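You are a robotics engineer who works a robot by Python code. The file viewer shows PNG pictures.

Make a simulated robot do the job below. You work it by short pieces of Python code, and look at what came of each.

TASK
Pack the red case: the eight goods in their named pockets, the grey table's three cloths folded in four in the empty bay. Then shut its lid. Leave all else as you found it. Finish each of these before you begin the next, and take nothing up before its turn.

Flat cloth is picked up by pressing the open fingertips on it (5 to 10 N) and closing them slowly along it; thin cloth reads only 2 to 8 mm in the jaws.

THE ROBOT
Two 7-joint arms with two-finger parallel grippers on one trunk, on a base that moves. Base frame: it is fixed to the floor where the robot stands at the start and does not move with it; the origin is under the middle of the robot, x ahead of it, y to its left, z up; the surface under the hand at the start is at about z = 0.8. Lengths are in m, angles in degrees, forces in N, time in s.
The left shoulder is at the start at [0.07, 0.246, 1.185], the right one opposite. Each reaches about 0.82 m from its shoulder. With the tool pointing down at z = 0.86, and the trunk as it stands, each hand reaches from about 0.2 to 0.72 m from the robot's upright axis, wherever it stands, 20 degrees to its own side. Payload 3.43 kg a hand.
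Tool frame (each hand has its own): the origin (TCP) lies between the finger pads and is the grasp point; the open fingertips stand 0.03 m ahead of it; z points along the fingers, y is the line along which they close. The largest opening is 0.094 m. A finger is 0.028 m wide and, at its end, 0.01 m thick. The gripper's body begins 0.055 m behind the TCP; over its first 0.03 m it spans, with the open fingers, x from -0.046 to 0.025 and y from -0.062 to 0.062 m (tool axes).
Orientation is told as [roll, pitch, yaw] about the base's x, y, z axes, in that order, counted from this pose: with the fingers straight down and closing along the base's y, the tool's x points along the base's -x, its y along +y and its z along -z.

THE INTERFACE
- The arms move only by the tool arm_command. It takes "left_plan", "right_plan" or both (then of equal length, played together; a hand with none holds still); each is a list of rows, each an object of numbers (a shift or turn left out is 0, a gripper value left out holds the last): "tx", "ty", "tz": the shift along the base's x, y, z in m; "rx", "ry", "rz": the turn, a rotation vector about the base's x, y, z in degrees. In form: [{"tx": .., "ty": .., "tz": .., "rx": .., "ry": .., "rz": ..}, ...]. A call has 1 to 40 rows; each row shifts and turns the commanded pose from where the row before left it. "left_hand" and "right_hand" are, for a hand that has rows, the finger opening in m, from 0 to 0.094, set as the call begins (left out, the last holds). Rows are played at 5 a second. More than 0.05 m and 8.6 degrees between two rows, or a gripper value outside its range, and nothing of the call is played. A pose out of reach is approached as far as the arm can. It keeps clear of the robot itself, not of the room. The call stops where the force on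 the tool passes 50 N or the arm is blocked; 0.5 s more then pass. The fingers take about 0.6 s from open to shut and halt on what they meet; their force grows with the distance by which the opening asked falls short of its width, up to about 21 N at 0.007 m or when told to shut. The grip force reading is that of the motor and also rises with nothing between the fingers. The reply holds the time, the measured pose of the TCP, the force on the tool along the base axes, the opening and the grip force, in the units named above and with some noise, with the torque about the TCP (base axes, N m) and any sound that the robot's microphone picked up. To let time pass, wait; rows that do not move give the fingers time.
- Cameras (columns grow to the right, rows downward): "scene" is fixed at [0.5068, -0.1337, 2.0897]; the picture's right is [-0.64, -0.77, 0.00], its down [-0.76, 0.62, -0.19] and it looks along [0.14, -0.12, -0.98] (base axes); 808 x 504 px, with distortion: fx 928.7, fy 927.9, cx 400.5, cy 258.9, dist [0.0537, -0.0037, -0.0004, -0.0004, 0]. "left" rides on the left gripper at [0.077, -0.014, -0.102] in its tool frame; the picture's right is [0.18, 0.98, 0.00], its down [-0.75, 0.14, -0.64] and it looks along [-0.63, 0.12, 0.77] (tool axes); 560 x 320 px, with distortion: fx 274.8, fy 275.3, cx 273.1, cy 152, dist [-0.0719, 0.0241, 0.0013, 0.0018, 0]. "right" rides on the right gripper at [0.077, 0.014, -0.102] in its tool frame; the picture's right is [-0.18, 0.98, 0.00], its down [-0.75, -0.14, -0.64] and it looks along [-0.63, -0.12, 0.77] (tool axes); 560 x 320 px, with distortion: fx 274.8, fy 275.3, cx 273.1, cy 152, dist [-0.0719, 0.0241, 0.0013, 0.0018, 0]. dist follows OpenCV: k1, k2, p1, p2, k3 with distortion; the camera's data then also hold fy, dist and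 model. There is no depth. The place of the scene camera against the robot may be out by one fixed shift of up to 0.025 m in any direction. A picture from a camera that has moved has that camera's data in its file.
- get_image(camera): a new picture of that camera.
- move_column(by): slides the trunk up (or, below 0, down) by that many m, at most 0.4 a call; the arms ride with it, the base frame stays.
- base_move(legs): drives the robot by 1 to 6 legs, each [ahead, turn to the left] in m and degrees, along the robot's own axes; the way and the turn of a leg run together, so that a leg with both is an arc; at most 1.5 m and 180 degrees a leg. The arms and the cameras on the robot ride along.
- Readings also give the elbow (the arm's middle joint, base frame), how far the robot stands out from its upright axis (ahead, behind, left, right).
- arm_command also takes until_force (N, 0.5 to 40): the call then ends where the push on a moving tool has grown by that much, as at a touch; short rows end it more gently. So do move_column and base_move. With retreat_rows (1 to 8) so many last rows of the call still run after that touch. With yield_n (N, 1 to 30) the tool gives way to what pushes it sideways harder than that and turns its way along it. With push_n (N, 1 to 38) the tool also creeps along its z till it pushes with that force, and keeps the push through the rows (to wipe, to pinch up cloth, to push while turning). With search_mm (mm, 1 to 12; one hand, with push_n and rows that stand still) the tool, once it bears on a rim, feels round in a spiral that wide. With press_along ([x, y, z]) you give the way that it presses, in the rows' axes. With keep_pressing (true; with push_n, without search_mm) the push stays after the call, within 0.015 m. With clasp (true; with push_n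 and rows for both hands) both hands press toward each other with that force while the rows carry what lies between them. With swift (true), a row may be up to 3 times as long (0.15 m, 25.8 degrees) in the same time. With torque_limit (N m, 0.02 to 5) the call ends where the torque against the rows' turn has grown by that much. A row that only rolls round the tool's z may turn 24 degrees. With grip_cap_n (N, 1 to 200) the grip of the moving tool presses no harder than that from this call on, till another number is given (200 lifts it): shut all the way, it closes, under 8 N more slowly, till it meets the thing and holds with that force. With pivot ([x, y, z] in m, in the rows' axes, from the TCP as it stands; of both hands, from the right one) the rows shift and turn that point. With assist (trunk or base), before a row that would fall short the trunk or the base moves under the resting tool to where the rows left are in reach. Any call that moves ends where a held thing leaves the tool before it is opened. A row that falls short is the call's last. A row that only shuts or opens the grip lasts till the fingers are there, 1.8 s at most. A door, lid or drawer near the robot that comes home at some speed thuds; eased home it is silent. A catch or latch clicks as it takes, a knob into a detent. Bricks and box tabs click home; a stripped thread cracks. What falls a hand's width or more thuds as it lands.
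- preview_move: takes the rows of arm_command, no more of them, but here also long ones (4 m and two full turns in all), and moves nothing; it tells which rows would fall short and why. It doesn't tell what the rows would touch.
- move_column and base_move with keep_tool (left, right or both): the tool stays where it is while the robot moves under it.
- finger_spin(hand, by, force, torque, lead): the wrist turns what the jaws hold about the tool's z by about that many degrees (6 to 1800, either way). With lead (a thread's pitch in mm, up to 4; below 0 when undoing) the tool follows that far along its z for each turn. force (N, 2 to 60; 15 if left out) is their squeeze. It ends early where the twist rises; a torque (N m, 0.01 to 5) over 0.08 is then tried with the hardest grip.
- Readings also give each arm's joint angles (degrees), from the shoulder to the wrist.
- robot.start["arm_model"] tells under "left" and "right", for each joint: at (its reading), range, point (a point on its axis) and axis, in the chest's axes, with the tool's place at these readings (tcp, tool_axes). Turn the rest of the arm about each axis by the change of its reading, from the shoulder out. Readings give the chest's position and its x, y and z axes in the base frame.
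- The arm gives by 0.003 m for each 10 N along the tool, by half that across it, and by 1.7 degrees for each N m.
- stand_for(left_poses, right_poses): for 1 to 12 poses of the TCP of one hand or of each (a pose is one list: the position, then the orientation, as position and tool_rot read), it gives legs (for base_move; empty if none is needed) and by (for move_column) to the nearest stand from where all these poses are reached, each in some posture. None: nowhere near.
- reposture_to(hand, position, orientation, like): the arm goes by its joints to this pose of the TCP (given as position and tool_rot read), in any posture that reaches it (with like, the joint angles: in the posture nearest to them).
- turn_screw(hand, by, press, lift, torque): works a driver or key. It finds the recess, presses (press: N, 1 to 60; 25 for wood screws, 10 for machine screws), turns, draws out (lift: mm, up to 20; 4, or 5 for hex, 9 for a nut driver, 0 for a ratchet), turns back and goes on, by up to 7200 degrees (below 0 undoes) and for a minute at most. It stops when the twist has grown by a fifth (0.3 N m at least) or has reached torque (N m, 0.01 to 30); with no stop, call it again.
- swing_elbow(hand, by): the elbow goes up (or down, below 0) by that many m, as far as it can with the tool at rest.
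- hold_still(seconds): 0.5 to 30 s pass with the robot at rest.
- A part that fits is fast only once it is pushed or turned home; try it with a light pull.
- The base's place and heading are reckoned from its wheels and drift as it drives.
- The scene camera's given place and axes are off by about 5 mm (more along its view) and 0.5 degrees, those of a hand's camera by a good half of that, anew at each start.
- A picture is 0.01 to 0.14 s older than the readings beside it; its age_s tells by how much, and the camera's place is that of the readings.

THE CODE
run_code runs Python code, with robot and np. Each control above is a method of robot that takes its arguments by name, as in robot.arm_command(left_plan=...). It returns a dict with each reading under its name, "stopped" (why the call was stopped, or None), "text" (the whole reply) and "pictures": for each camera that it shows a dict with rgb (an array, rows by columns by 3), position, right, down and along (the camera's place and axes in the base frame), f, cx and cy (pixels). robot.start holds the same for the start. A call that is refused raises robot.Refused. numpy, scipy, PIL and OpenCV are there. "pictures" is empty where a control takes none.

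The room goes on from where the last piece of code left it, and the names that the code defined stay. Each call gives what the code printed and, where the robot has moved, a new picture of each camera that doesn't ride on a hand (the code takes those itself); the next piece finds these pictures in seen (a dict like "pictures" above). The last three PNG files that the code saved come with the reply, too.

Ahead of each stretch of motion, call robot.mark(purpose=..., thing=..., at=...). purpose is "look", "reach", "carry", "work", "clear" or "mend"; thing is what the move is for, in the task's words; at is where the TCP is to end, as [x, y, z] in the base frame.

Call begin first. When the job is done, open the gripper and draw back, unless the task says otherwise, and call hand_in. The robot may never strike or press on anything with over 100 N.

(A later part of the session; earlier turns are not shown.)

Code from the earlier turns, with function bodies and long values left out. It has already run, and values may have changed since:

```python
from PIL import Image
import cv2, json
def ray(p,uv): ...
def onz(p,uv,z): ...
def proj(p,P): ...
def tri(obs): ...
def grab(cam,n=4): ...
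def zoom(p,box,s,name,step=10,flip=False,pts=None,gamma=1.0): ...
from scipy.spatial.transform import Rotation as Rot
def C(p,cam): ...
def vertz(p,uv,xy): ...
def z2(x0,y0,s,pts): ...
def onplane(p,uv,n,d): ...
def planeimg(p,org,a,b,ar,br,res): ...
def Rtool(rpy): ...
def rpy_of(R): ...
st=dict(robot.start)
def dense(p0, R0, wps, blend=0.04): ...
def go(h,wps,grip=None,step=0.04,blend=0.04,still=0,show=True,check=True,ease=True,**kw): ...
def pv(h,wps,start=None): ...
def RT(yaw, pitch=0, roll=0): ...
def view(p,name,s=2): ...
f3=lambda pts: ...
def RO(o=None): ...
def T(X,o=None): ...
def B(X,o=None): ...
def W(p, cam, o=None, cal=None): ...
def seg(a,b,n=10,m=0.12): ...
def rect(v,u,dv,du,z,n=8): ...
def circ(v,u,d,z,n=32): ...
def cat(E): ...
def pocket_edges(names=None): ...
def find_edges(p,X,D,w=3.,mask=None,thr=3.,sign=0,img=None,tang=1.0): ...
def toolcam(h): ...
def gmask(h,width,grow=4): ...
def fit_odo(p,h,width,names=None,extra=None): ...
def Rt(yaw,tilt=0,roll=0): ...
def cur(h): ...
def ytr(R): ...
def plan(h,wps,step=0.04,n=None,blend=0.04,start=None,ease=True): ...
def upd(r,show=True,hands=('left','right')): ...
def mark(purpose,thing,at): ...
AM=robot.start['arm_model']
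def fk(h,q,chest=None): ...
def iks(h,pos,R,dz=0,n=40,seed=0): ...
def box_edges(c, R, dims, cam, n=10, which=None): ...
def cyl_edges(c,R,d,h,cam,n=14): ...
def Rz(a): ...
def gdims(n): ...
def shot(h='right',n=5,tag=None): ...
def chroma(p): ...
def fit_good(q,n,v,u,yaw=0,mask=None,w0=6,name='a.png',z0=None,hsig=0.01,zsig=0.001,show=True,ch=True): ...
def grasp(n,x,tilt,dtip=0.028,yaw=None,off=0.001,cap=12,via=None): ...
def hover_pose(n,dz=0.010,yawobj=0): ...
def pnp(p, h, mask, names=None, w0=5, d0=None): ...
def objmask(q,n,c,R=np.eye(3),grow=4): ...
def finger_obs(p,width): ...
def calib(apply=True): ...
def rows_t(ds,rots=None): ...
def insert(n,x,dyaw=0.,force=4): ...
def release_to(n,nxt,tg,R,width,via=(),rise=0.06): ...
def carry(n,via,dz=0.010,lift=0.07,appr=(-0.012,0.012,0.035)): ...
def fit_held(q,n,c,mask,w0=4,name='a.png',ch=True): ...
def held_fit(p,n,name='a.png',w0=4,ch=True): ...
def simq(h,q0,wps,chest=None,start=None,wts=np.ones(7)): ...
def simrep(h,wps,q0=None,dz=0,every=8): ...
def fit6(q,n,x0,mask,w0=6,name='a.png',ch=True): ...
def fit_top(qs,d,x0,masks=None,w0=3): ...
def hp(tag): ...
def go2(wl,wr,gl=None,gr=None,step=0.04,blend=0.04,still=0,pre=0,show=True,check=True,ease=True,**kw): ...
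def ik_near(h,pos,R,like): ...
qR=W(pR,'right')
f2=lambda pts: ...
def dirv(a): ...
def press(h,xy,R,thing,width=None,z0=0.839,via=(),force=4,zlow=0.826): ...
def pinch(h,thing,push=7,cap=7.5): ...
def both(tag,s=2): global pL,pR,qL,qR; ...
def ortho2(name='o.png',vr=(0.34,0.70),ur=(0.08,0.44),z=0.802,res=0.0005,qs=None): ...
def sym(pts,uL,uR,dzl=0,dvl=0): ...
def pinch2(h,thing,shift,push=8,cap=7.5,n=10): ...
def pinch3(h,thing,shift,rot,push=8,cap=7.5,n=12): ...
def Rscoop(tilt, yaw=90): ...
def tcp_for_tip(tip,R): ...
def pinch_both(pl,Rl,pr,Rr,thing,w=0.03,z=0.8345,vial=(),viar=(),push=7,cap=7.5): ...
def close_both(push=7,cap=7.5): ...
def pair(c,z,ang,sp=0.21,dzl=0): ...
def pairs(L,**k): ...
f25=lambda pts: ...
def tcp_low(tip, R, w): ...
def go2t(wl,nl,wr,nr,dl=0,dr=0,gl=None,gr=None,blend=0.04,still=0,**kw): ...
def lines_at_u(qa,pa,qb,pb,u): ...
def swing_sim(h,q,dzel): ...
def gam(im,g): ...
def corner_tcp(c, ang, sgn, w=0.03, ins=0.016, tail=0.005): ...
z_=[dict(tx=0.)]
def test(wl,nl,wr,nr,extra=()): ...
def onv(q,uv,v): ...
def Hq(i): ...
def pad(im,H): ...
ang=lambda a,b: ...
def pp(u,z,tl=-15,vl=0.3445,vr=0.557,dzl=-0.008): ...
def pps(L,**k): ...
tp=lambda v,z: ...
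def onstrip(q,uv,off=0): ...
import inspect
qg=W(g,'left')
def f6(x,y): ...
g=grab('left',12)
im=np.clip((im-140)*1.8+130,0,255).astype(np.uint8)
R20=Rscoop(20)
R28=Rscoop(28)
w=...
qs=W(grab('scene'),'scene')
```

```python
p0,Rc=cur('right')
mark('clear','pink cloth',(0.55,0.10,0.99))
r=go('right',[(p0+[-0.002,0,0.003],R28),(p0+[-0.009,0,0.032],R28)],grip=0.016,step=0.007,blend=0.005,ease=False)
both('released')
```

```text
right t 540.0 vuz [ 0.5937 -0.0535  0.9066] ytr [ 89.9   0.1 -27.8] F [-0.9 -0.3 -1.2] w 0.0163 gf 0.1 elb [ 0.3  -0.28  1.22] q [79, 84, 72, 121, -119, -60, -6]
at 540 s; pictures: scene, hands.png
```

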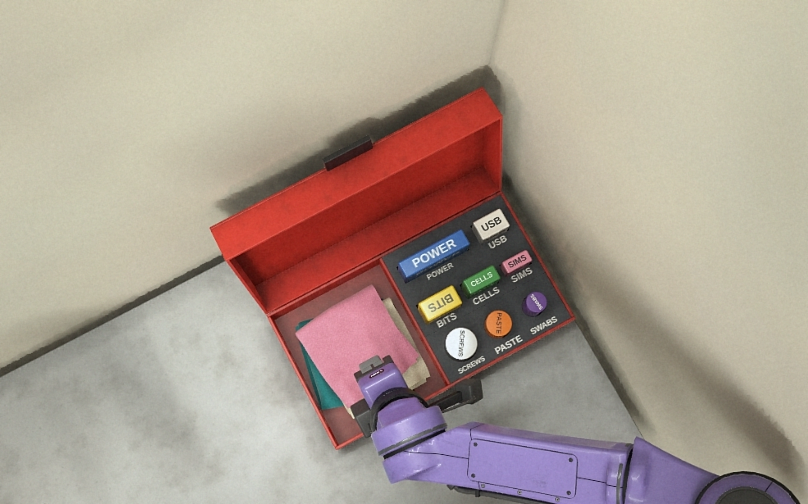

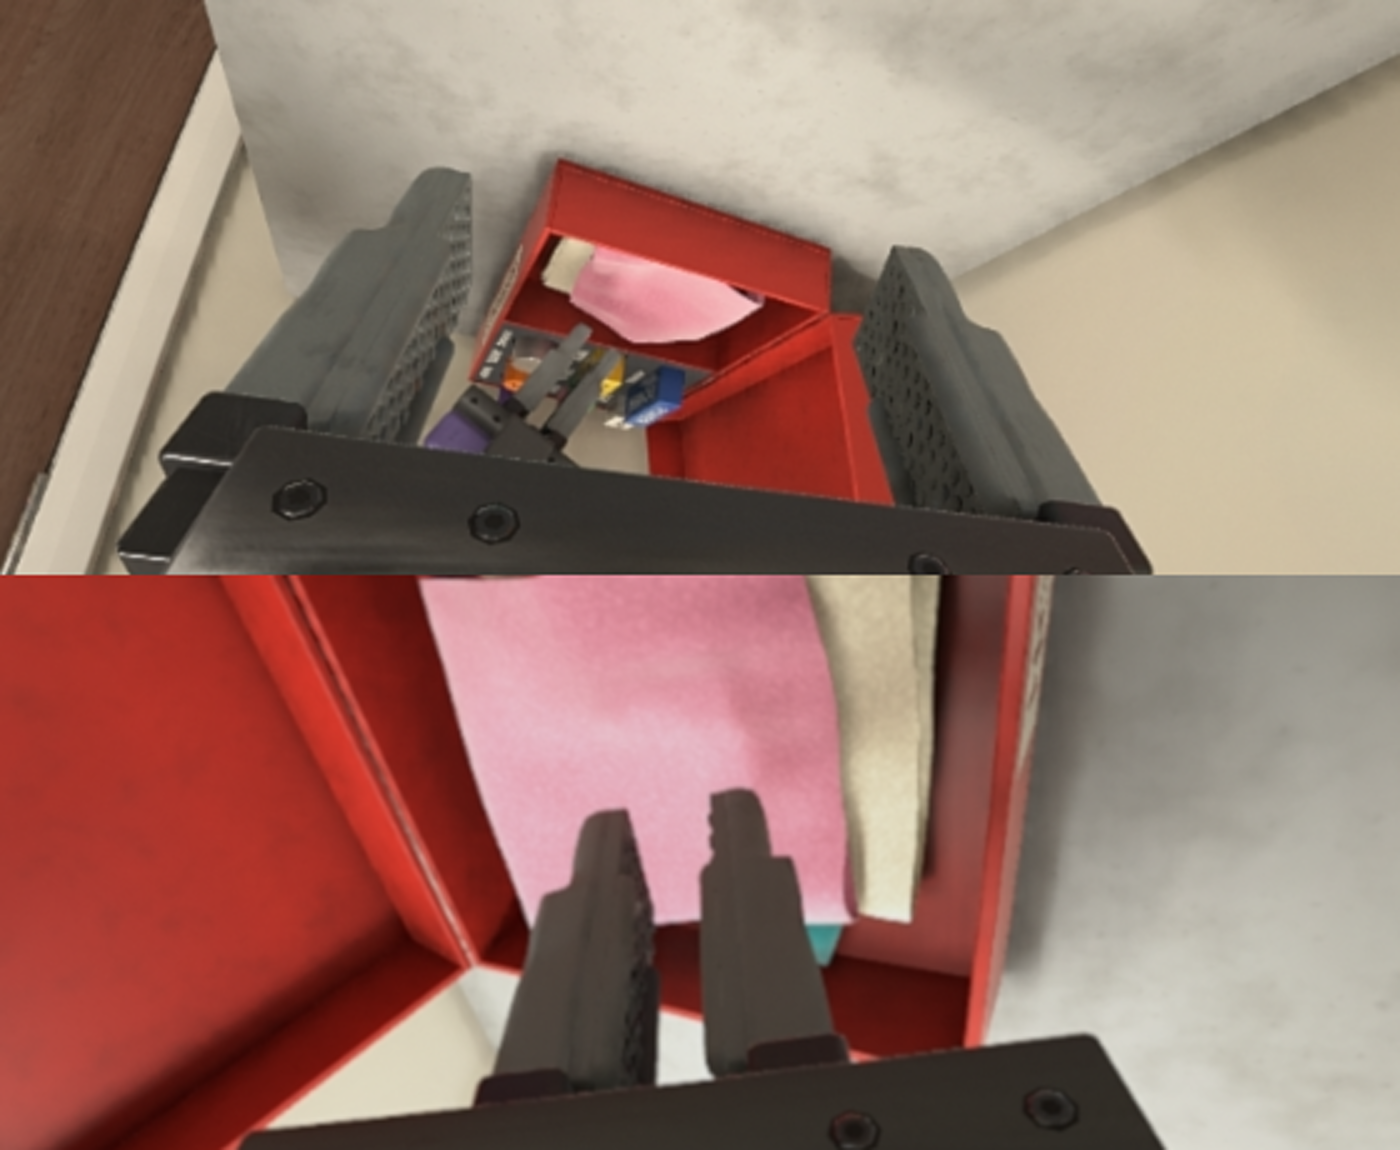

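```python
g=grab('scene',10); qs=W(g,'scene')
print(qs['position'])
zoom(g,(312,125,388,180),14,'a.png',step=5,gamma=0.6)
zoom(g,(195,205,315,345),8,'b.png',step=10,gamma=0.9)
```

```text
[ 0.522  -0.0411  2.075 ]
at 540 s; pictures: a.png, b.png
```

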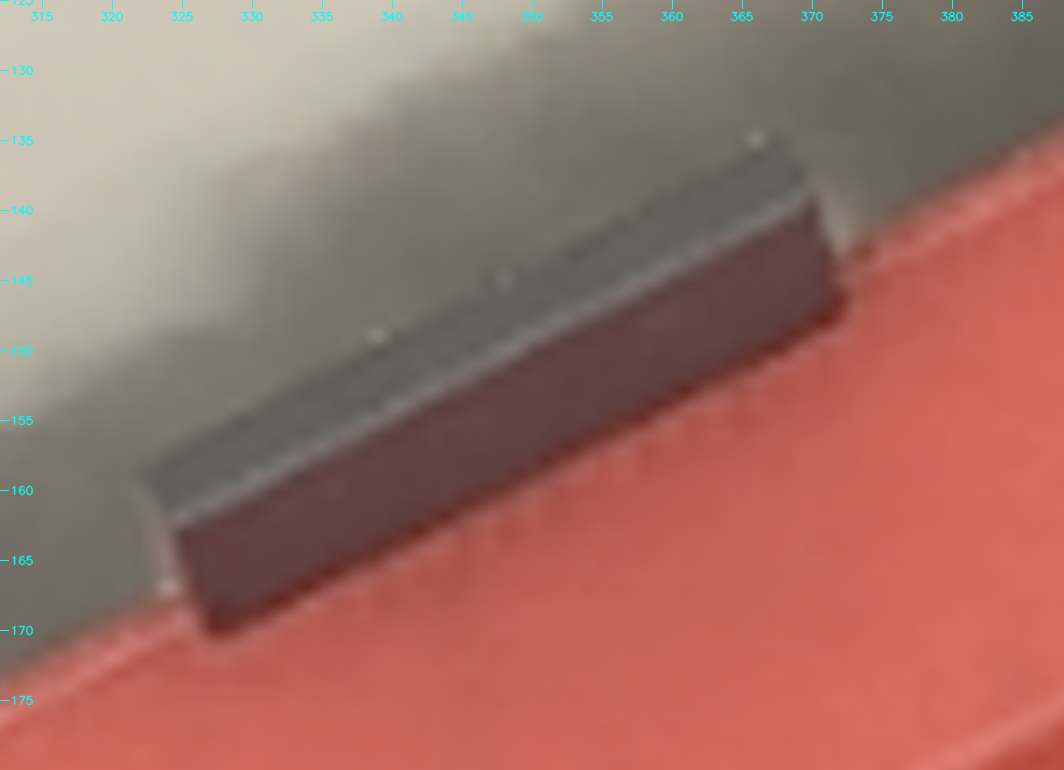

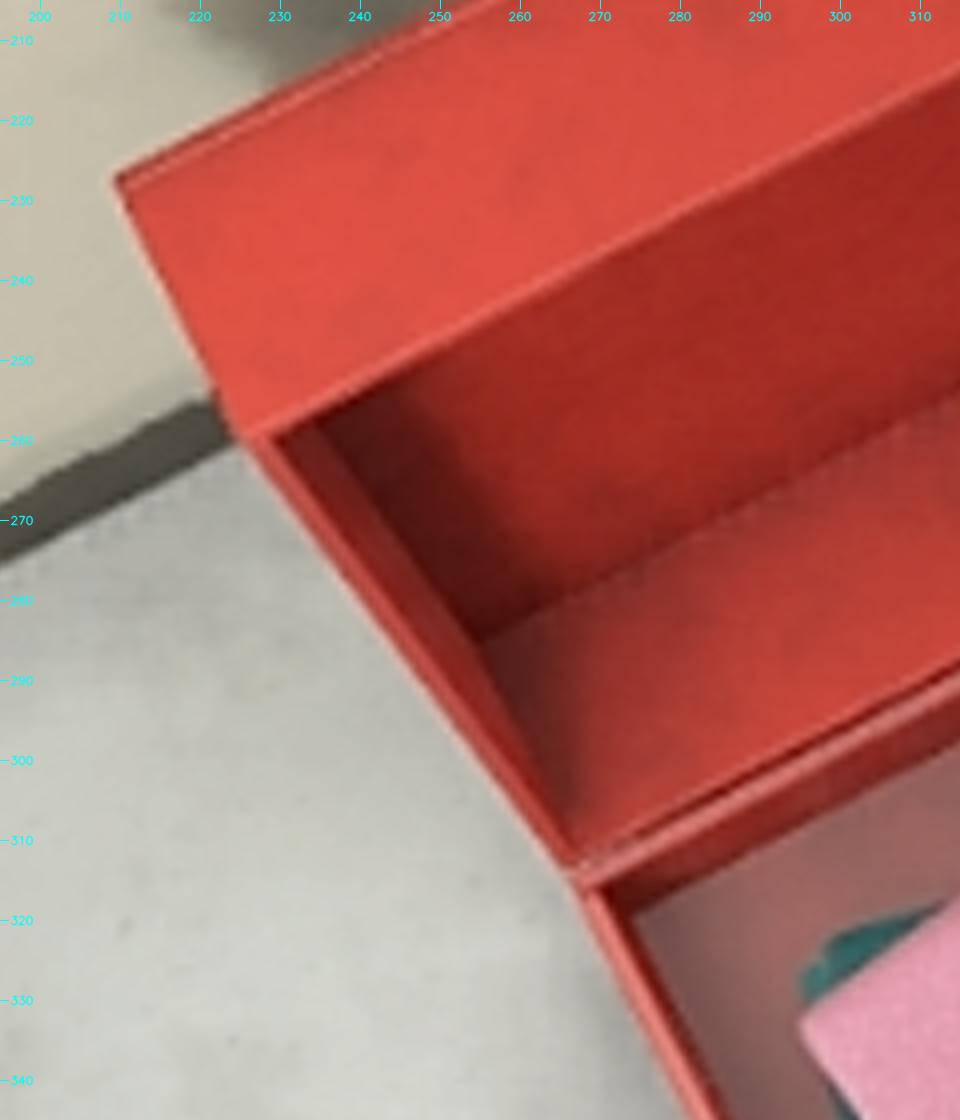

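```python
def onu(q,uv,u):
    d=ray(q,uv)[0]; o=np.array(q['position']); return o+d*(u-o[1])/d[1]
for nm,uv,z in (('hinge',(266,314.3),0.85),('rim',(224.8,260),1.046),('back',(209.3,227),1.036),('tabbaseL',(327,170.7),1.038),('tabbaseR',(372.8,146.8),1.038)):
    print(nm,onz(qs,uv,z).round(4))
for z in (1.05,1.055,1.06,1.065):
    print(z,[onz(qs,uv,z).round(4) for uv in ((324.2,162.5),(370,138.8),(322,158.5),(367.8,134.3))])
H=np.array([0.742,0.85])
def lidpt(th,r,d,u=-0.145):
    t=np.radians(th); e=np.array([-np.cos(t),np.sin(t)]); n=np.array([np.sin(t),np.cos(t)])
    p=H+r*e+d*n; return np.array([p[0],u,p[1]])
print(lidpt(102,0.2,0),lidpt(102,0.2,0.046),lidpt(102,0.22,0.041),lidpt(102,0.22,0.046))
print(Rt(0,30)[:,2],Rt(0,30)[:,0])
for t1 in (30,45,60):
    wp=[(p0+[-0.014,0.015,0.065],R20),((0.60,-0.05,1.0),Rt(45,10)),((0.72,-0.13,1.14),Rt(0,20)),(tcp_for_tip(lidpt(102,0.21,0.041),Rt(0,20)),Rt(0,20))]
    q=simrep('right',wp,every=100)
    arc=[]
    for s in np.linspace(0,1,12)[1:]:
        R_=Rt(0,20+(t1-20)*s); arc.append((tcp_for_tip(lidpt(102*(1-s),0.21,0.041),R_),R_))
    print('arc',t1); simrep('right',arc,q0=q,every=16)
```

```text
hinge [0.7431 0.0355 0.85  ]
rim [0.7846 0.0361 1.046 ]
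back [0.8299 0.0352 1.036 ]
tabbaseL [ 0.8249 -0.1138  1.038 ]
tabbaseR [ 0.8252 -0.1739  1.038 ]
1.05 [array([ 0.8316, -0.1146,  1.05  ]), array([ 0.8317, -0.1741,  1.05  ]), array([ 0.837 , -0.1146,  1.05  ]), array([ 0.8377, -0.1744,  1.05  ])]
1.055 [array([ 0.8301, -0.1143,  1.055 ]), array([ 0.8302, -0.1734,  1.055 ]), array([ 0.8354, -0.1143,  1.055 ]), array([ 0.8361, -0.1737,  1.055 ])]
1.06 [array([ 0.8285, -0.1139,  1.06  ]), array([ 0.8287, -0.1728,  1.06  ]), array([ 0.8339, -0.1139,  1.06  ]), array([ 0.8346, -0.1731,  1.06  ])]
1.065 [array([ 0.827 , -0.1135,  1.065 ]), array([ 0.8272, -0.1721,  1.065 ]), array([ 0.8324, -0.1135,  1.065 ]), array([ 0.833 , -0.1724,  1.065 ])]
[ 0.7836 -0.145   1.0456] [ 0.8286 -0.145   1.0361] [ 0.8278 -0.145   1.0567] [ 0.8327 -0.145   1.0556]
[ 0.5    0.    -0.866] [-0.866  0.    -0.5  ]
[  79.   84.   72.  121. -119.  -60.   -6.] [ 0.3  -0.28  1.22]
[ 94.  56.  86.  57. -68. -85.  38.] [ 0.41 -0.19  1.25]
min elbow u [ 0.299 -0.276  1.22 ]
arc 30
[ 94.  56.  86.  57. -68. -85.  38.] [ 0.41 -0.19  1.25]
[ 98.  77.  85.  90. -73. -86.  51.] [ 0.33 -0.26  1.25]
[ 97.  95.  84. 114. -80. -82.  57.] [ 0.25 -0.29  1.24]
[ 92. 109.  77. 129. -95. -70.  58.] [ 0.18 -0.3   1.23]
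[  88.  112.   63.  132. -119.  -53.   62.] [ 0.16 -0.3   1.23]
[  88.  112.   60.  131. -122.  -51.   63.] [ 0.16 -0.3   1.23]
min elbow u [ 0.189 -0.299  1.231]
[  79.   84.   72.  121. -119.  -60.   -6.] [ 0.3  -0.28  1.22]
[ 94.  56.  86.  57. -68. -85.  38.] [ 0.41 -0.19  1.25]
min elbow u [ 0.299 -0.276  1.22 ]
arc 45
[ 94.  56.  86.  57. -68. -85.  38.] [ 0.41 -0.19  1.25]
[ 97.  80.  85.  94. -77. -81.  51.] [ 0.32 -0.27  1.25]
[ 95.  99.  83. 119. -90. -73.  57.] [ 0.23 -0.3   1.23]
[  91.  115.   73.  134. -113.  -56.   60.] [ 0.15 -0.3   1.23]
[  95.  120.   49.  135. -151.  -41.   72.] [ 0.12 -0.29  1.21]
[  97.  121.   45.  134. -156.  -39.   74.] [ 0.12 -0.29  1.2 ]
min elbow u [ 0.185 -0.299  1.231]
[  79.   84.   72.  121. -119.  -60.   -6.] [ 0.3  -0.28  1.22]
[ 94.  56.  86.  57. -68. -85.  38.] [ 0.41 -0.19  1.25]
min elbow u [ 0.299 -0.276  1.22 ]
arc 60
[ 94.  56.  86.  57. -68. -85.  38.] [ 0.41 -0.19  1.25]
[ 96.  82.  85.  98. -82. -77.  52.] [ 0.31 -0.27  1.24]
[  94.  103.   82.  124. -101.  -63.   58.] [ 0.21 -0.3   1.23]
[  92.  120.   65.  137. -137.  -44.   68.] [ 0.12 -0.29  1.22]
[ 118.  146.   30.  133. -164.  -29.   47.] [ 0.03 -0.22  1.11]
[ 119.  146.   30.  131. -164.  -26.   46.] [ 0.04 -0.22  1.1 ]
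min elbow u [ 0.189 -0.299  1.232]
at 540 s; pictures: none, as the robot has not moved
```

```python
print(AM['right']['range'])
def nullwalk(h,q,dz,chest=None):
    q=np.array(q,float); p0_,R0_,pts=fk(h,q,chest); z0=pts[3][2]
    for it in range(400):
        p,R,pts=fk(h,q,chest); J=np.zeros((6,7)); Jz=np.zeros(7)
        for j in range(7):
            d=q.copy();d[j]+=0.01;p2,R2,pt2=fk(h,d,chest);J[:,j]=np.r_[p2-p,Rot.from_matrix(R2@R.T).as_rotvec()]/0.01; Jz[j]=(pt2[3][2]-pts[3][2])/0.01
        e=np.r_[p0_-p,Rot.from_matrix(R0_@R.T).as_rotvec()]
        n=np.linalg.svd(J)[2][-1]; ez=z0+dz-pts[3][2]
        if abs(ez)<0.002 and np.linalg.norm(e)<1e-3: break
        q=q+np.linalg.pinv(J)@e+n*np.clip(ez/(n@Jz),-1,1)
    return q
Rs=Rt(0,20)
wp=[(p0+[-0.014,0.015,0.065],R20),((0.60,-0.05,1.0),Rt(45,10)),((0.72,-0.13,1.14),Rs),(tcp_for_tip(lidpt(102,0.207,0.044),Rs),Rs)]
qg0=simq('right',st['right_joint angles'],wp,np.array(st['chest position']))[-1][0]
for dz in (-0.06,-0.1,-0.14,0.08,0.12):
    q=nullwalk('right',qg0,dz,np.array(st['chest position']))
    for t1 in (30,45):
        arc=[]
        for s in np.linspace(0,1,12)[1:]:
            R_=Rt(0,20+(t1-20)*s); arc.append((tcp_for_tip(lidpt(102*(1-s),0.207,0.044),R_),R_))
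        print('dz',dz,'tilt',t1); simrep('right',arc,q0=q,every=33)
```

```text
[[-66.0, 170.0], [-23.0, 147.0], [-147.0, 147.0], [2.0, 144.0], [-164.0, 164.0], [-164.0, 164.0], [-172.0, 172.0]]
dz -0.06 tilt 30
[  70.   51.  130.   56.  -87. -100.   41.] [ 0.42 -0.18  1.19]
[ 50.  96. 127. 114. -80. -76.  56.] [ 0.25 -0.29  1.26]
[  44.  109.   98.  131. -128.  -41.   75.] [ 0.2  -0.29  1.29]
[  44.  109.   98.  131. -128.  -41.   75.] [ 0.2  -0.29  1.29]
min elbow u [ 0.203 -0.295  1.289]
dz -0.06 tilt 45
[  70.   51.  130.   56.  -87. -100.   41.] [ 0.42 -0.18  1.19]
[ 48. 102. 125. 120. -90. -63.  57.] [ 0.23 -0.29  1.28]
[  81.  115.   57.  134. -163.  -38.   88.] [ 0.15 -0.3   1.24]
[  81.  115.   57.  134. -163.  -38.   88.] [ 0.15 -0.3   1.24]
min elbow u [ 0.156 -0.297  1.254]
dz -0.1 tilt 30
[  63.   47.  147.   57.  -95. -107.   41.] [ 0.42 -0.16  1.17]
[ 34.  98. 142. 114. -79. -73.  56.] [ 0.25 -0.29  1.27]
[  33.  109.  108.  131. -130.  -38.   79.] [ 0.21 -0.29  1.3 ]
[  33.  109.  108.  131. -130.  -38.   79.] [ 0.21 -0.29  1.3 ]
min elbow u [ 0.214 -0.291  1.303]
dz -0.1 tilt 45
[  63.   47.  147.   57.  -95. -107.   41.] [ 0.42 -0.16  1.17]
[ 33. 105. 137. 120. -89. -58.  57.] [ 0.23 -0.29  1.3 ]
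[  81.  114.   57.  134. -163.  -38.   88.] [ 0.15 -0.3   1.24]
[  81.  114.   57.  134. -163.  -38.   88.] [ 0.15 -0.3   1.24]
min elbow u [ 0.156 -0.297  1.254]
dz -0.14 tilt 30
[  63.   49.  147.   69.  -86. -120.   52.] [ 0.42 -0.17  1.17]
[ 34.  98. 142. 114. -79. -73.  56.] [ 0.25 -0.29  1.27]
[  33.  109.  108.  131. -130.  -38.   79.] [ 0.21 -0.29  1.3 ]
[  33.  109.  108.  131. -130.  -38.   79.] [ 0.21 -0.29  1.3 ]
min elbow u [ 0.214 -0.291  1.303]
dz -0.14 tilt 45
[  63.   49.  147.   69.  -86. -120.   52.] [ 0.42 -0.17  1.17]
[ 33. 105. 137. 120. -89. -58.  57.] [ 0.23 -0.29  1.3 ]
[  81.  114.   57.  134. -163.  -38.   88.] [ 0.15 -0.3   1.24]
[  81.  114.   57.  134. -163.  -38.   88.] [ 0.15 -0.3   1.24]
min elbow u [ 0.156 -0.297  1.254]
dz 0.08 tilt 30
[121.  44.  29.  56. -35. -63.  24.] [ 0.42 -0.16  1.33]
[169.  39. -21. 114. -50. -27.  30.] [ 0.29 -0.18  1.45]
[136.  19. -32. 131. -50.  39.   9.] [ 0.41 -0.07  1.41]
[136.  19. -32. 131. -50.  39.   9.] [ 0.41 -0.07  1.41]
min elbow u [ 0.293 -0.25   1.364]
dz 0.08 tilt 45
[121.  44.  29.  56. -35. -63.  24.] [ 0.42 -0.16  1.33]
[168.  33. -26. 120. -66. -10.  39.] [ 0.29 -0.16  1.46]
[127.  22. -32. 134. -50.  69.  -9.] [ 0.43 -0.08  1.38]
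[127.  22. -32. 134. -50.  69.  -9.] [ 0.43 -0.08  1.38]
min elbow u [ 0.294 -0.248  1.366]
dz 0.12 tilt 30
[124.  21. -14.  56.  21. -54.  -3.] [ 0.44 -0.07  1.37]
[159.  21. -27. 114.  10. -17. -23.] [ 0.33 -0.1   1.48]
[155.  45. -34. 131. -12.  25. -44.] [ 0.33 -0.2   1.4 ]
[155.  45. -34. 131. -12.  25. -44.] [ 0.33 -0.2   1.4 ]
min elbow u [ 0.331 -0.199  1.405]
dz 0.12 tilt 45
[124.  21. -14.  56.  21. -54.  -3.] [ 0.44 -0.07  1.37]
[164.  25. -27. 120.   6.  -4. -30.] [ 0.31 -0.12  1.48]
[162.  58. -44. 134. -36.  45. -48.] [ 0.3  -0.25  1.36]
[162.  58. -44. 134. -36.  45. -48.] [ 0.3  -0.25  1.36]
min elbow u [ 0.299 -0.247  1.362]
at 540 s; pictures: none, as the robot has not moved
```

```python
Rs=Rt(0,18); ch=np.array(st['chest position'])
pre=tcp_for_tip(lidpt(102,0.209,0.046),Rs)-Rs[:,2]*0.06
print(pre)
wp=[(p0+[-0.014,0.015,0.065],R20),((0.60,-0.05,1.02),Rt(50,8)),((0.69,-0.12,1.14),Rs),(pre,Rs)]
qp=simq('right',st['right_joint angles'],wp,ch)[-1][0]; print(qp.round(0),fk('right',qp,ch)[2][3])
def mkarc(t0,t1,n=12,r0=0.209,r1=0.209,d0=0.046,d1=0.043,th0=102,th1=0,u=-0.144):
    arc=[]
    for s in np.linspace(0,1,n)[1:]:
        R_=Rt(0,t0+(t1-t0)*s); arc.append((tcp_for_tip(lidpt(th0+(th1-th0)*s,r0+(r1-r0)*s,d0+(d1-d0)*s,u),R_),R_))
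    return arc
for dz in (0.11,0.13,0.145,0.155):
    q=nullwalk('right',qp,dz,ch); print('dz',dz,q.round(0),fk('right',q,ch)[2][3].round(3))
    q=simq('right',q,[(pre+Rs[:,2]*0.06,Rs)],ch)[-1][0]
    simrep('right',mkarc(18,65),q0=q,every=9)
```

```text
[ 0.8026 -0.145   1.1305]
[100.  57.  87.  59. -64. -96.  43.] [ 0.4093 -0.1932  1.2687]
dz 0.11 [133.  37.  12.  59. -17. -66.  20.] [ 0.409 -0.135  1.377]
[120.  36.  16.  49. -15. -63.  16.] [ 0.44 -0.12  1.33]
[142.  40.   2.  79. -29. -44.  20.] [ 0.38 -0.16  1.4 ]
[157.  38. -12.  99. -41. -26.  23.] [ 0.34 -0.16  1.44]
[164.  29. -24. 116. -50.  -3.  24.] [ 0.31 -0.14  1.47]
[159.  18. -33. 129. -50.  25.  15.] [ 0.32 -0.09  1.48]
[152.  19. -37. 136. -49.  50.  -2.] [ 0.35 -0.09  1.47]
[142.  29. -36. 138. -54.  73. -20.] [ 0.38 -0.13  1.42]
[129.  44. -30. 133. -63.  90. -37.] [ 0.4  -0.18  1.34]
[123.  49. -27. 130. -67.  94. -41.] [ 0.39 -0.2   1.32]
min elbow u [ 0.393 -0.198  1.316]
dz 0.13 [133.  24. -10.  59.  11. -62.   5.] [ 0.419 -0.085  1.397]
[121.  25.  -6.  49.  12. -60.   4.] [ 0.45 -0.08  1.35]
[140.  25. -14.  79.   5. -38.  -4.] [ 0.4  -0.09  1.42]
[153.  25. -19.  99.  -1. -20. -11.] [ 0.35 -0.11  1.46]
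[163.  27. -25. 116.  -7.  -2. -18.] [ 0.31 -0.13  1.47]
[168.  31. -32. 129. -19.  17. -23.] [ 0.29 -0.15  1.47]
[169.  38. -39. 136. -34.  37. -29.] [ 0.29 -0.18  1.45]
[164.  50. -45. 138. -48.  57. -39.] [ 0.3  -0.22  1.4 ]
[159.  66. -47. 133. -63.  71. -49.] [ 0.3  -0.26  1.32]
[157.  72. -48. 130. -68.  73. -52.] [ 0.29 -0.28  1.3 ]
min elbow u [ 0.289 -0.275  1.296]
dz 0.145 [132.  20. -17.  59.  22. -62.   0.] [ 0.424 -0.066  1.398]
[120.  21. -14.  49.  23. -60.  -1.] [ 0.45 -0.07  1.35]
[138.  20. -19.  79.  18. -38. -12.] [ 0.4  -0.07  1.42]
[151.  21. -21.  99.  14. -20. -22.] [ 0.36 -0.09  1.46]
[162.  27. -25. 116.   7.  -2. -32.] [ 0.32 -0.13  1.47]
[169.  32. -32. 129. -18.  16. -25.] [ 0.29 -0.16  1.47]
[169.  38. -39. 136. -34.  37. -29.] [ 0.29 -0.18  1.45]
[164.  50. -45. 138. -48.  57. -39.] [ 0.3  -0.22  1.4 ]
[159.  66. -47. 133. -63.  71. -49.] [ 0.3  -0.26  1.32]
[157.  72. -48. 130. -68.  73. -52.] [ 0.29 -0.28  1.3 ]
min elbow u [ 0.289 -0.275  1.296]
dz 0.155 [132.  20. -17.  59.  22. -62.   0.] [ 0.424 -0.066  1.398]
[120.  21. -14.  49.  23. -60.  -1.] [ 0.45 -0.07  1.35]
[138.  20. -19.  79.  18. -38. -12.] [ 0.4  -0.07  1.42]
[151.  21. -21.  99.  14. -20. -22.] [ 0.36 -0.09  1.46]
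[162.  27. -25. 116.   7.  -2. -32.] [ 0.32 -0.13  1.47]
[169.  32. -32. 129. -18.  16. -25.] [ 0.29 -0.16  1.47]
[169.  38. -39. 136. -34.  37. -29.] [ 0.29 -0.18  1.45]
[164.  50. -45. 138. -48.  57. -39.] [ 0.3  -0.22  1.4 ]
[159.  66. -47. 133. -63.  71. -49.] [ 0.3  -0.26  1.32]
[157.  72. -48. 130. -68.  73. -52.] [ 0.29 -0.28  1.3 ]
min elbow u [ 0.289 -0.275  1.296]
at 540 s; pictures: none, as the robot has not moved
```

```python
pc,_=cur('right')
wp=[(pc+[-0.002,0.008,0.04],R20),((0.615,-0.055,1.04),Rt(50,8)),((0.70,-0.12,1.145),Rs),(pre+[0,0.001,0],Rs)]
simrep('right',wp,every=12)
mark('reach','lid of the red case',pre)
r=go('right',wp,grip=0.08,step=0.03,still=2)
both('pre lid')
g=grab('scene',8); qs=W(g,'scene'); ortho2('o.png',vr=(0.52,0.78),ur=(-0.34,0.06),z=0.84,res=0.0004,qs=(qs,))
```

```text
[  79.   84.   72.  121. -119.  -60.   -6.] [ 0.3  -0.28  1.22]
[ 88.  83.  78. 118. -85. -80.  -3.] [ 0.31 -0.27  1.23]
[ 94.  81.  81. 111. -66. -91.  12.] [ 0.32 -0.27  1.24]
[ 98.  80.  84. 105. -60. -96.  29.] [ 0.32 -0.27  1.25]
[102.  78.  85.  98. -61. -99.  47.] [ 0.33 -0.26  1.26]
[103.  69.  86.  81. -64. -99.  54.] [ 0.36 -0.24  1.27]
[100.  57.  87.  59. -63. -95.  43.] [ 0.41 -0.19  1.27]
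min elbow u [ 0.299 -0.276  1.222]
right t 545.7 vuz [ 0.802  -0.1445  1.1298] ytr [ 0.1 17.9 -0.3] F [-0.9  0.3 -0.2] w 0.0803 gf 0.0 elb [ 0.41 -0.19  1.27] q [97, 56, 90, 57, -65, -96, 42]
at 546 s; pictures: scene, hands.png, o.png
```

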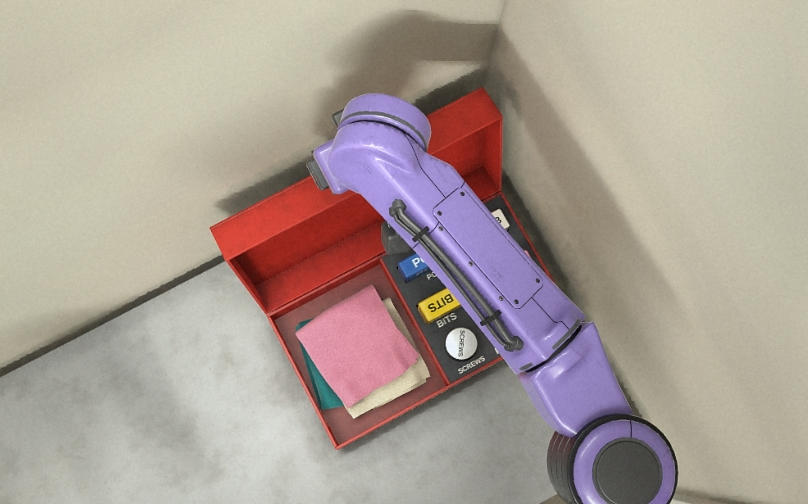

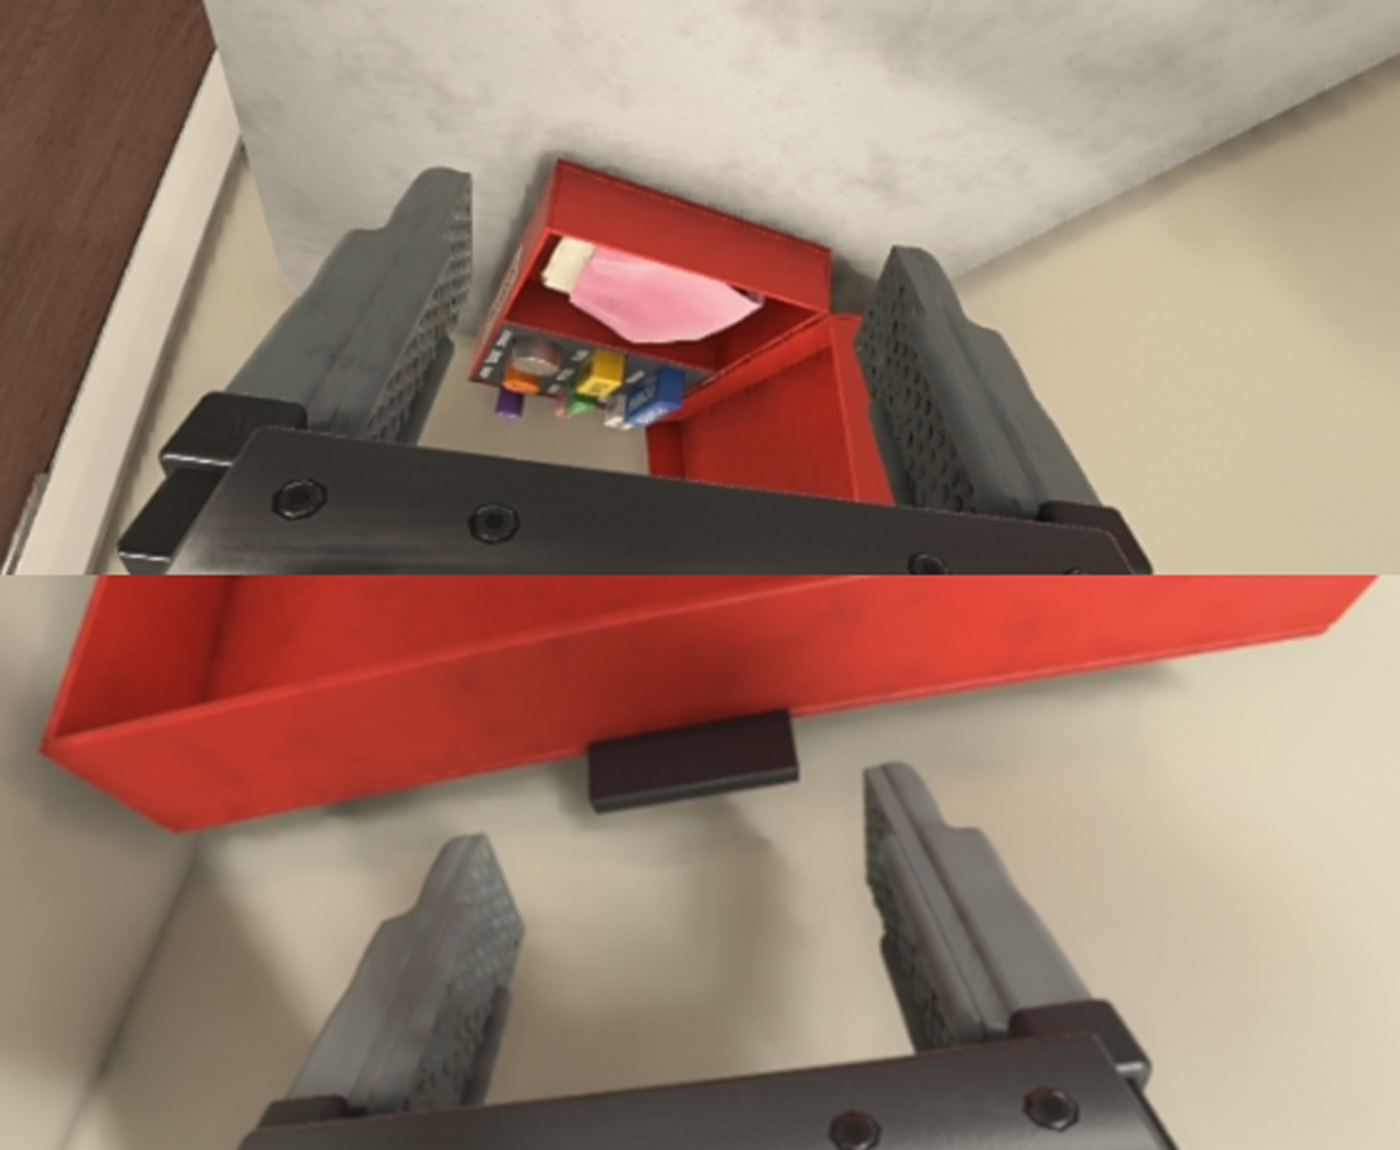

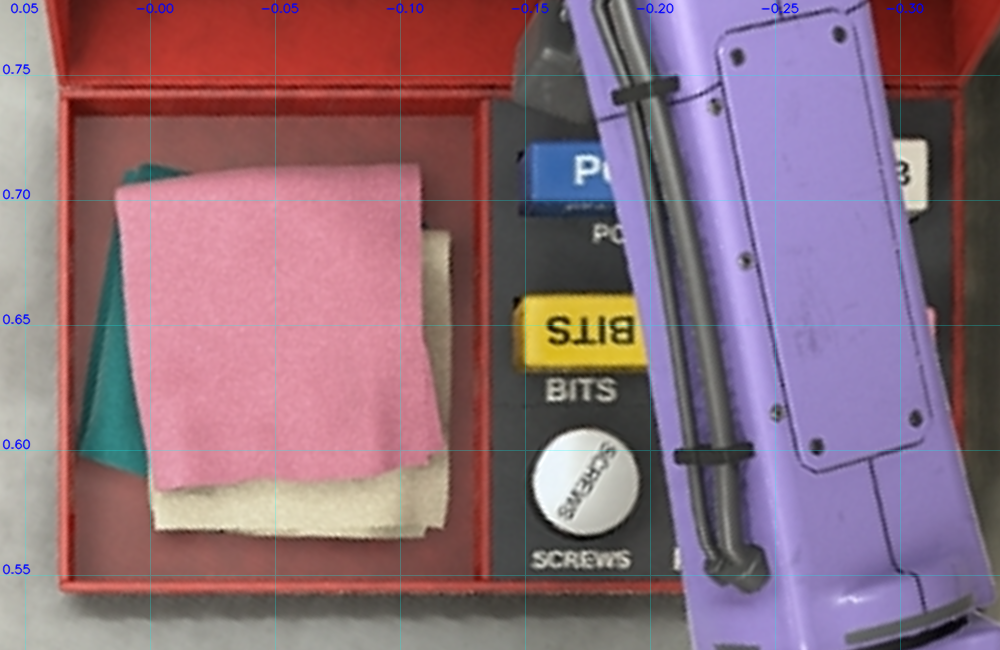

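```python
g=grab('right',8); qR=W(g,'right')
zoom(g,(225,45,330,105),10,'a.png',step=5,gamma=0.6)
zoom(g,(0,0,560,130),2.5,'b.png',step=20)
```

```text
at 546 s; pictures: a.png, b.png
```

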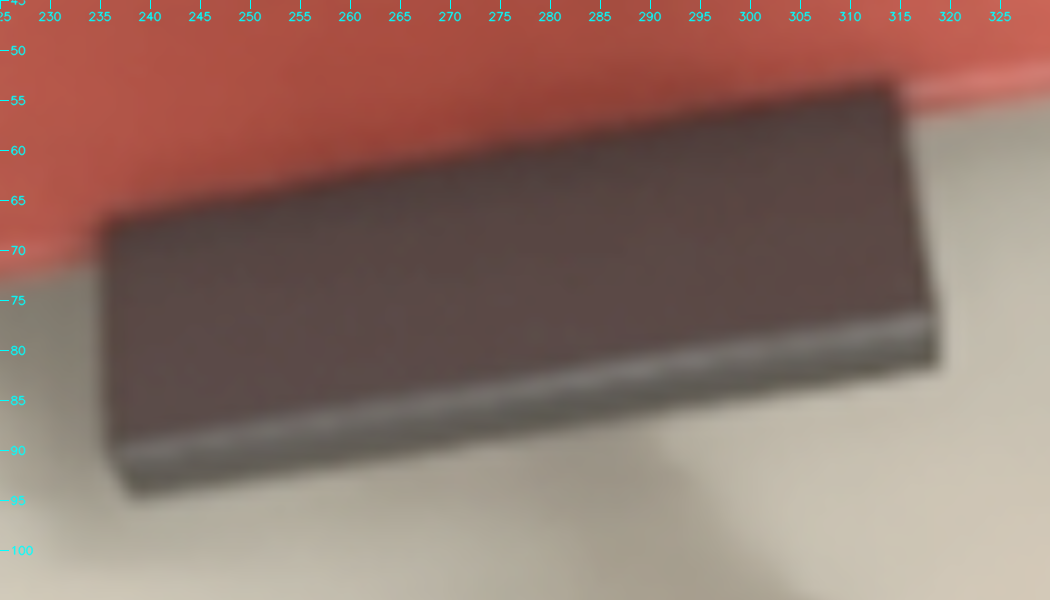

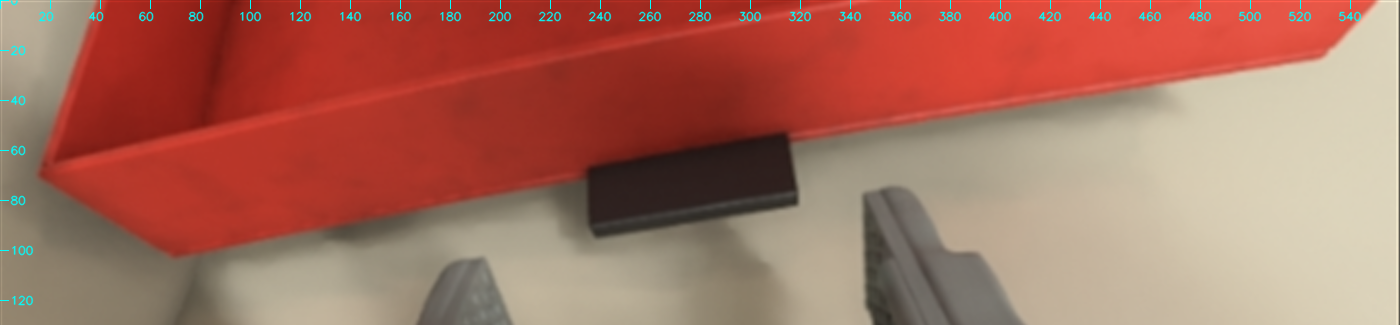

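```python
P={}
for nm,a,b in (('baseL',(327,170.7),(314.7,53)),('baseR',(372.8,146.8),(234.8,66.7)),('tfL',(324.2,162.5),(318.6,76)),('tfR',(370,138.8),(235.7,89.8)),('tbL',(322,158.5),(319.2,81.8)),('tbR',(367.8,134.3),(238.3,94.9)),('backL',(209.3,227),(530,22.3)),('backR',(483.2,87.3),(70,102.7)),('rimR',(502.5,116.5),(16,69.5))):
    X,e=tri([(qs,a),(qR,b)]); P[nm]=X; print(nm,X.round(4),e)
v=P['rimR'][[0,2]]-H; th=180-np.degrees(np.arctan2(v[1],v[0])); print(th,np.linalg.norm(v))
t=np.radians(th); e_=np.array([-np.cos(t),np.sin(t)]); n_=np.array([np.sin(t),np.cos(t)])
for k,X in P.items(): print(k,round((X[[0,2]]-H)@e_,4),round((X[[0,2]]-H)@n_,4))
```

```text
baseL [ 0.824  -0.1133  1.0409] [0.0003, 0.0003]
baseR [ 0.8254 -0.173   1.0383] [0.0009, 0.0009]
tfL [ 0.8285 -0.1135  1.0599] [0.0004, 0.0004]
tfR [ 0.8292 -0.1724  1.0587] [0.0006, 0.0006]
tbL [ 0.8337 -0.1134  1.0601] [0.0005, 0.0005]
tbR [ 0.8355 -0.1726  1.0577] [0.0008, 0.0008]
backL [0.8286 0.0352 1.0393] [0.0004, 0.0004]
backR [ 0.8301 -0.3224  1.0353] [0.0017, 0.0017]
rimR [ 0.7853 -0.3228  1.0439] [0.0011, 0.0011]
102.597068739126 0.1986572627042977
baseL 0.2042 0.0384
baseR 0.2019 0.0403
tfL 0.2237 0.0386
tfR 0.2227 0.0396
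tbL 0.225 0.0437
tbR 0.2231 0.0459
backL 0.2036 0.0432
backR 0.2 0.0456
rimR 0.1987 0.0
at 546 s; pictures: none, as the robot has not moved
```

```python
Hh=np.array([0.7435,0.8515]); Q0=np.array([0.8303,1.0526]); UT=-0.143
def Qof(a):
    t=np.radians(a); c,s=np.cos(t),np.sin(t); d=Q0-Hh
    p=Hh+np.array([c*d[0]-s*d[1],s*d[0]+c*d[1]]); return np.array([p[0],UT,p[1]])
def lidpose(a,t0=18,t1=65):
    R_=Rt(0,t0+(t1-t0)*a/102.5); return (tcp_for_tip(Qof(a)+0.0067*R_[:,2],R_),R_)
print(Qof(102.5),lidpose(0)[0],lidpose(102.5)[0])
mark('reach','lid of the red case',lidpose(0)[0])
r=upd(robot.swing_elbow(hand='right',by=0.11),True,('right',))
print(r['text'][:300])
q=simrep('right',[lidpose(0)],every=100)
simrep('right',[lidpose(a) for a in np.linspace(0,102.5,12)[1:]],q0=q,every=9)
```

```text
[ 0.5284 -0.143   0.8927] [ 0.8231 -0.143   1.0748] [ 0.5073 -0.143   0.9026]
right t 547.9 vuz [ 0.802  -0.1446  1.1303] ytr [ 0.2 18.1 -0.4] F [-0.8 -0.5 -0.1] w 0.0803 gf 0.1 elb [ 0.41 -0.14  1.37] q [130, 39, 17, 57, -22, -68, 22]
time_s: 547.9
left_position: [0.5804, 0.1814, 1.006]
left_tool_rot: [-0.1, -32.2, -86.1]
left_ft_force: [1.6, 0.4, 0.0]
left_wrist_torque: [-0.08, 0.21, -0.2]
left_grip_width: 0.0899
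left_grip_force: 0.0
left_joint angles: [97.0, 29.0, 70.0, 101.8, -62.1, -48.9, -9.6]
left_elbow: [0.439, 0.574, 1.26
[130.  39.  17.  57. -22. -68.  22.] [ 0.41 -0.14  1.37]
[118.  37.  20.  49. -20. -65.  18.] [ 0.44 -0.13  1.33]
min elbow u [ 0.412 -0.141  1.37 ]
[118.  37.  20.  49. -20. -65.  18.] [ 0.44 -0.13  1.33]
[141.  43.   7.  78. -35. -46.  24.] [ 0.38 -0.17  1.39]
[158.  42.  -9.  99. -49. -29.  30.] [ 0.33 -0.18  1.43]
[163.  30. -24. 116. -61.  -3.  35.] [ 0.31 -0.14  1.47]
[155.  13. -34. 128. -56.  30.  22.] [ 0.34 -0.06  1.48]
[147.  14. -37. 136. -51.  54.   3.] [ 0.37 -0.06  1.46]
[136.  24. -35. 137. -54.  78. -16.] [ 0.41 -0.1   1.41]
[122.  37. -28. 132. -62.  97. -33.] [ 0.42 -0.15  1.34]
[116.  41. -24. 129. -65. 101. -37.] [ 0.42 -0.16  1.31]
min elbow u [ 0.337 -0.18   1.423]
at 548 s; pictures: scene
```

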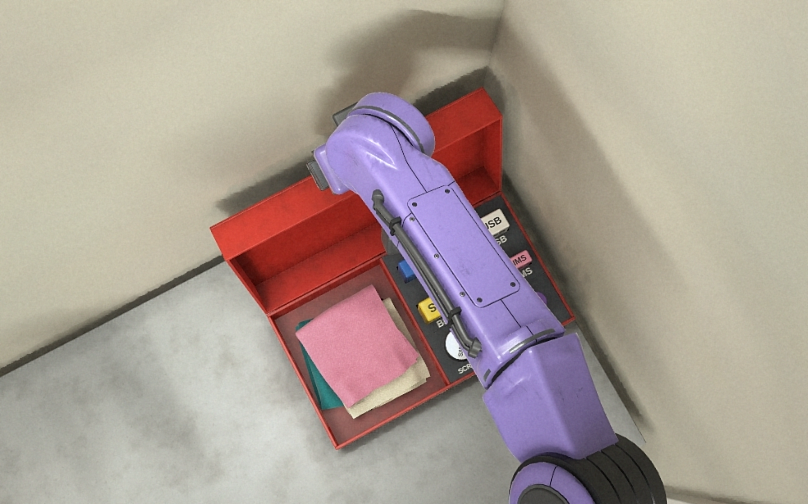

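```python
r=go('right',[lidpose(0)],step=0.012,until_force=5,still=1)
print(r['stopped'])
both('at tab')
```

```text
right t 550.9 vuz [ 0.8233 -0.1421  1.0748] ytr [ 0.1 18.2  0.1] F [-0.   0.1 -0.1] w 0.0803 gf 0.0 elb [ 0.44 -0.13  1.33] q [119, 37, 20, 49, -19, -64, 17]
None
at 551 s; pictures: scene, hands.png
```

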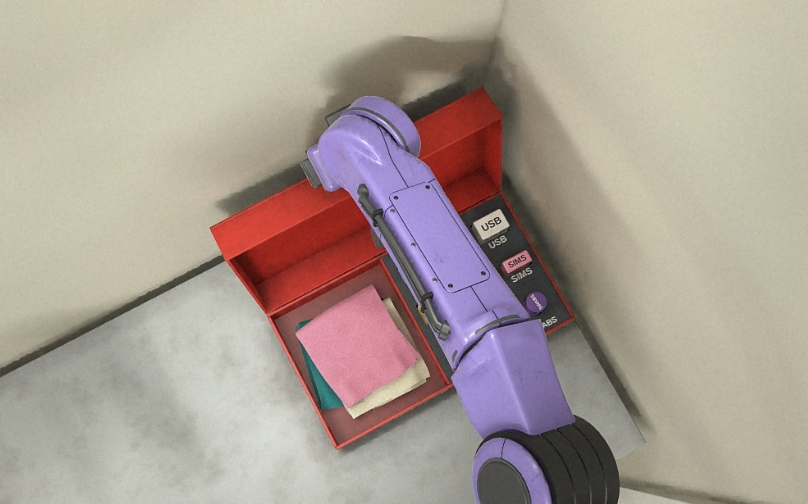

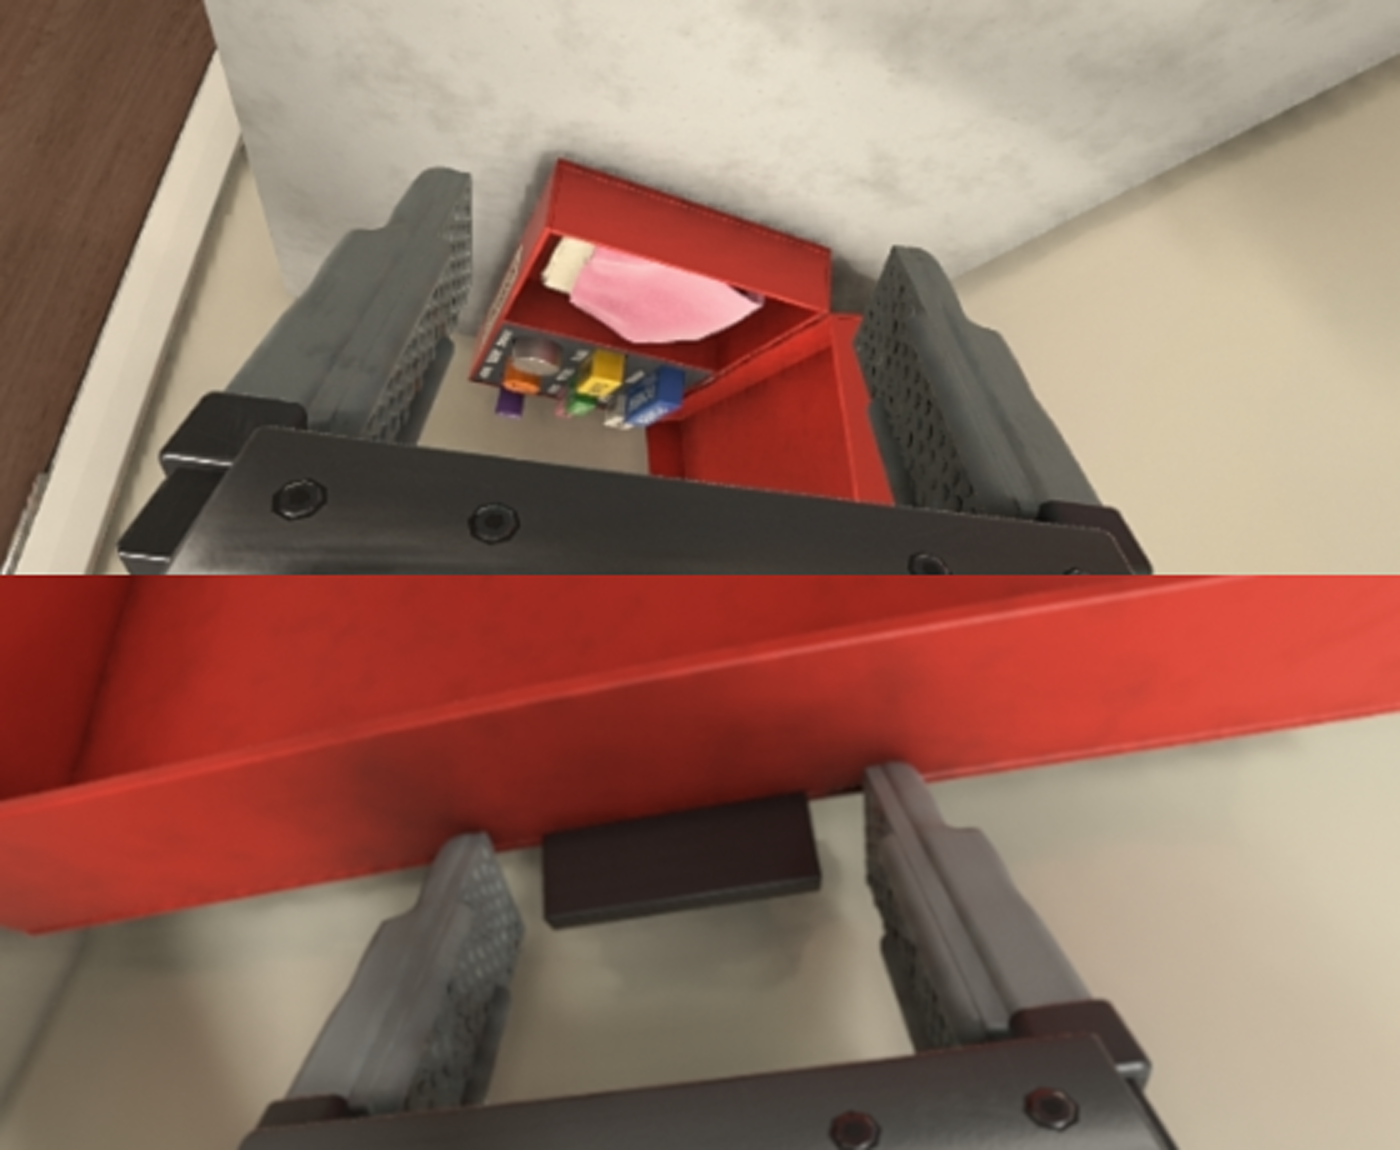

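```python
mark('work','lid of the red case',lidpose(102.5)[0])
r=upd(robot.arm_command(right_plan=z_*2,right_hand=0.0,grip_cap_n=14),True,('right',))
if 0.053<r['right_grip_width']<0.064 and r['right_grip_force']>8:
    r=go('right',[lidpose(a) for a in np.linspace(0,30,7)[1:]],step=0.012,blend=0.008,still=2)
    print(r['stopped'])
both('lid 30')
```

```text
right t 552.2 vuz [ 0.8236 -0.1424  1.0749] ytr [ 0.1 18.2  0.1] F [-0.8 -0.6  0.3] w 0.0599 gf 12.7 elb [ 0.44 -0.13  1.33] q [119, 37, 20, 49, -19, -64, 17]
right t 555.1 vuz [ 0.7052 -0.1427  1.0892] ytr [-0.1 31.7  0.2] F [-0.9  0.   0.6] w 0.0599 gf 13.3 elb [ 0.33 -0.18  1.43] q [160, 41, -11, 102, -50, -26, 30]
None
at 555 s; pictures: scene, hands.png
```

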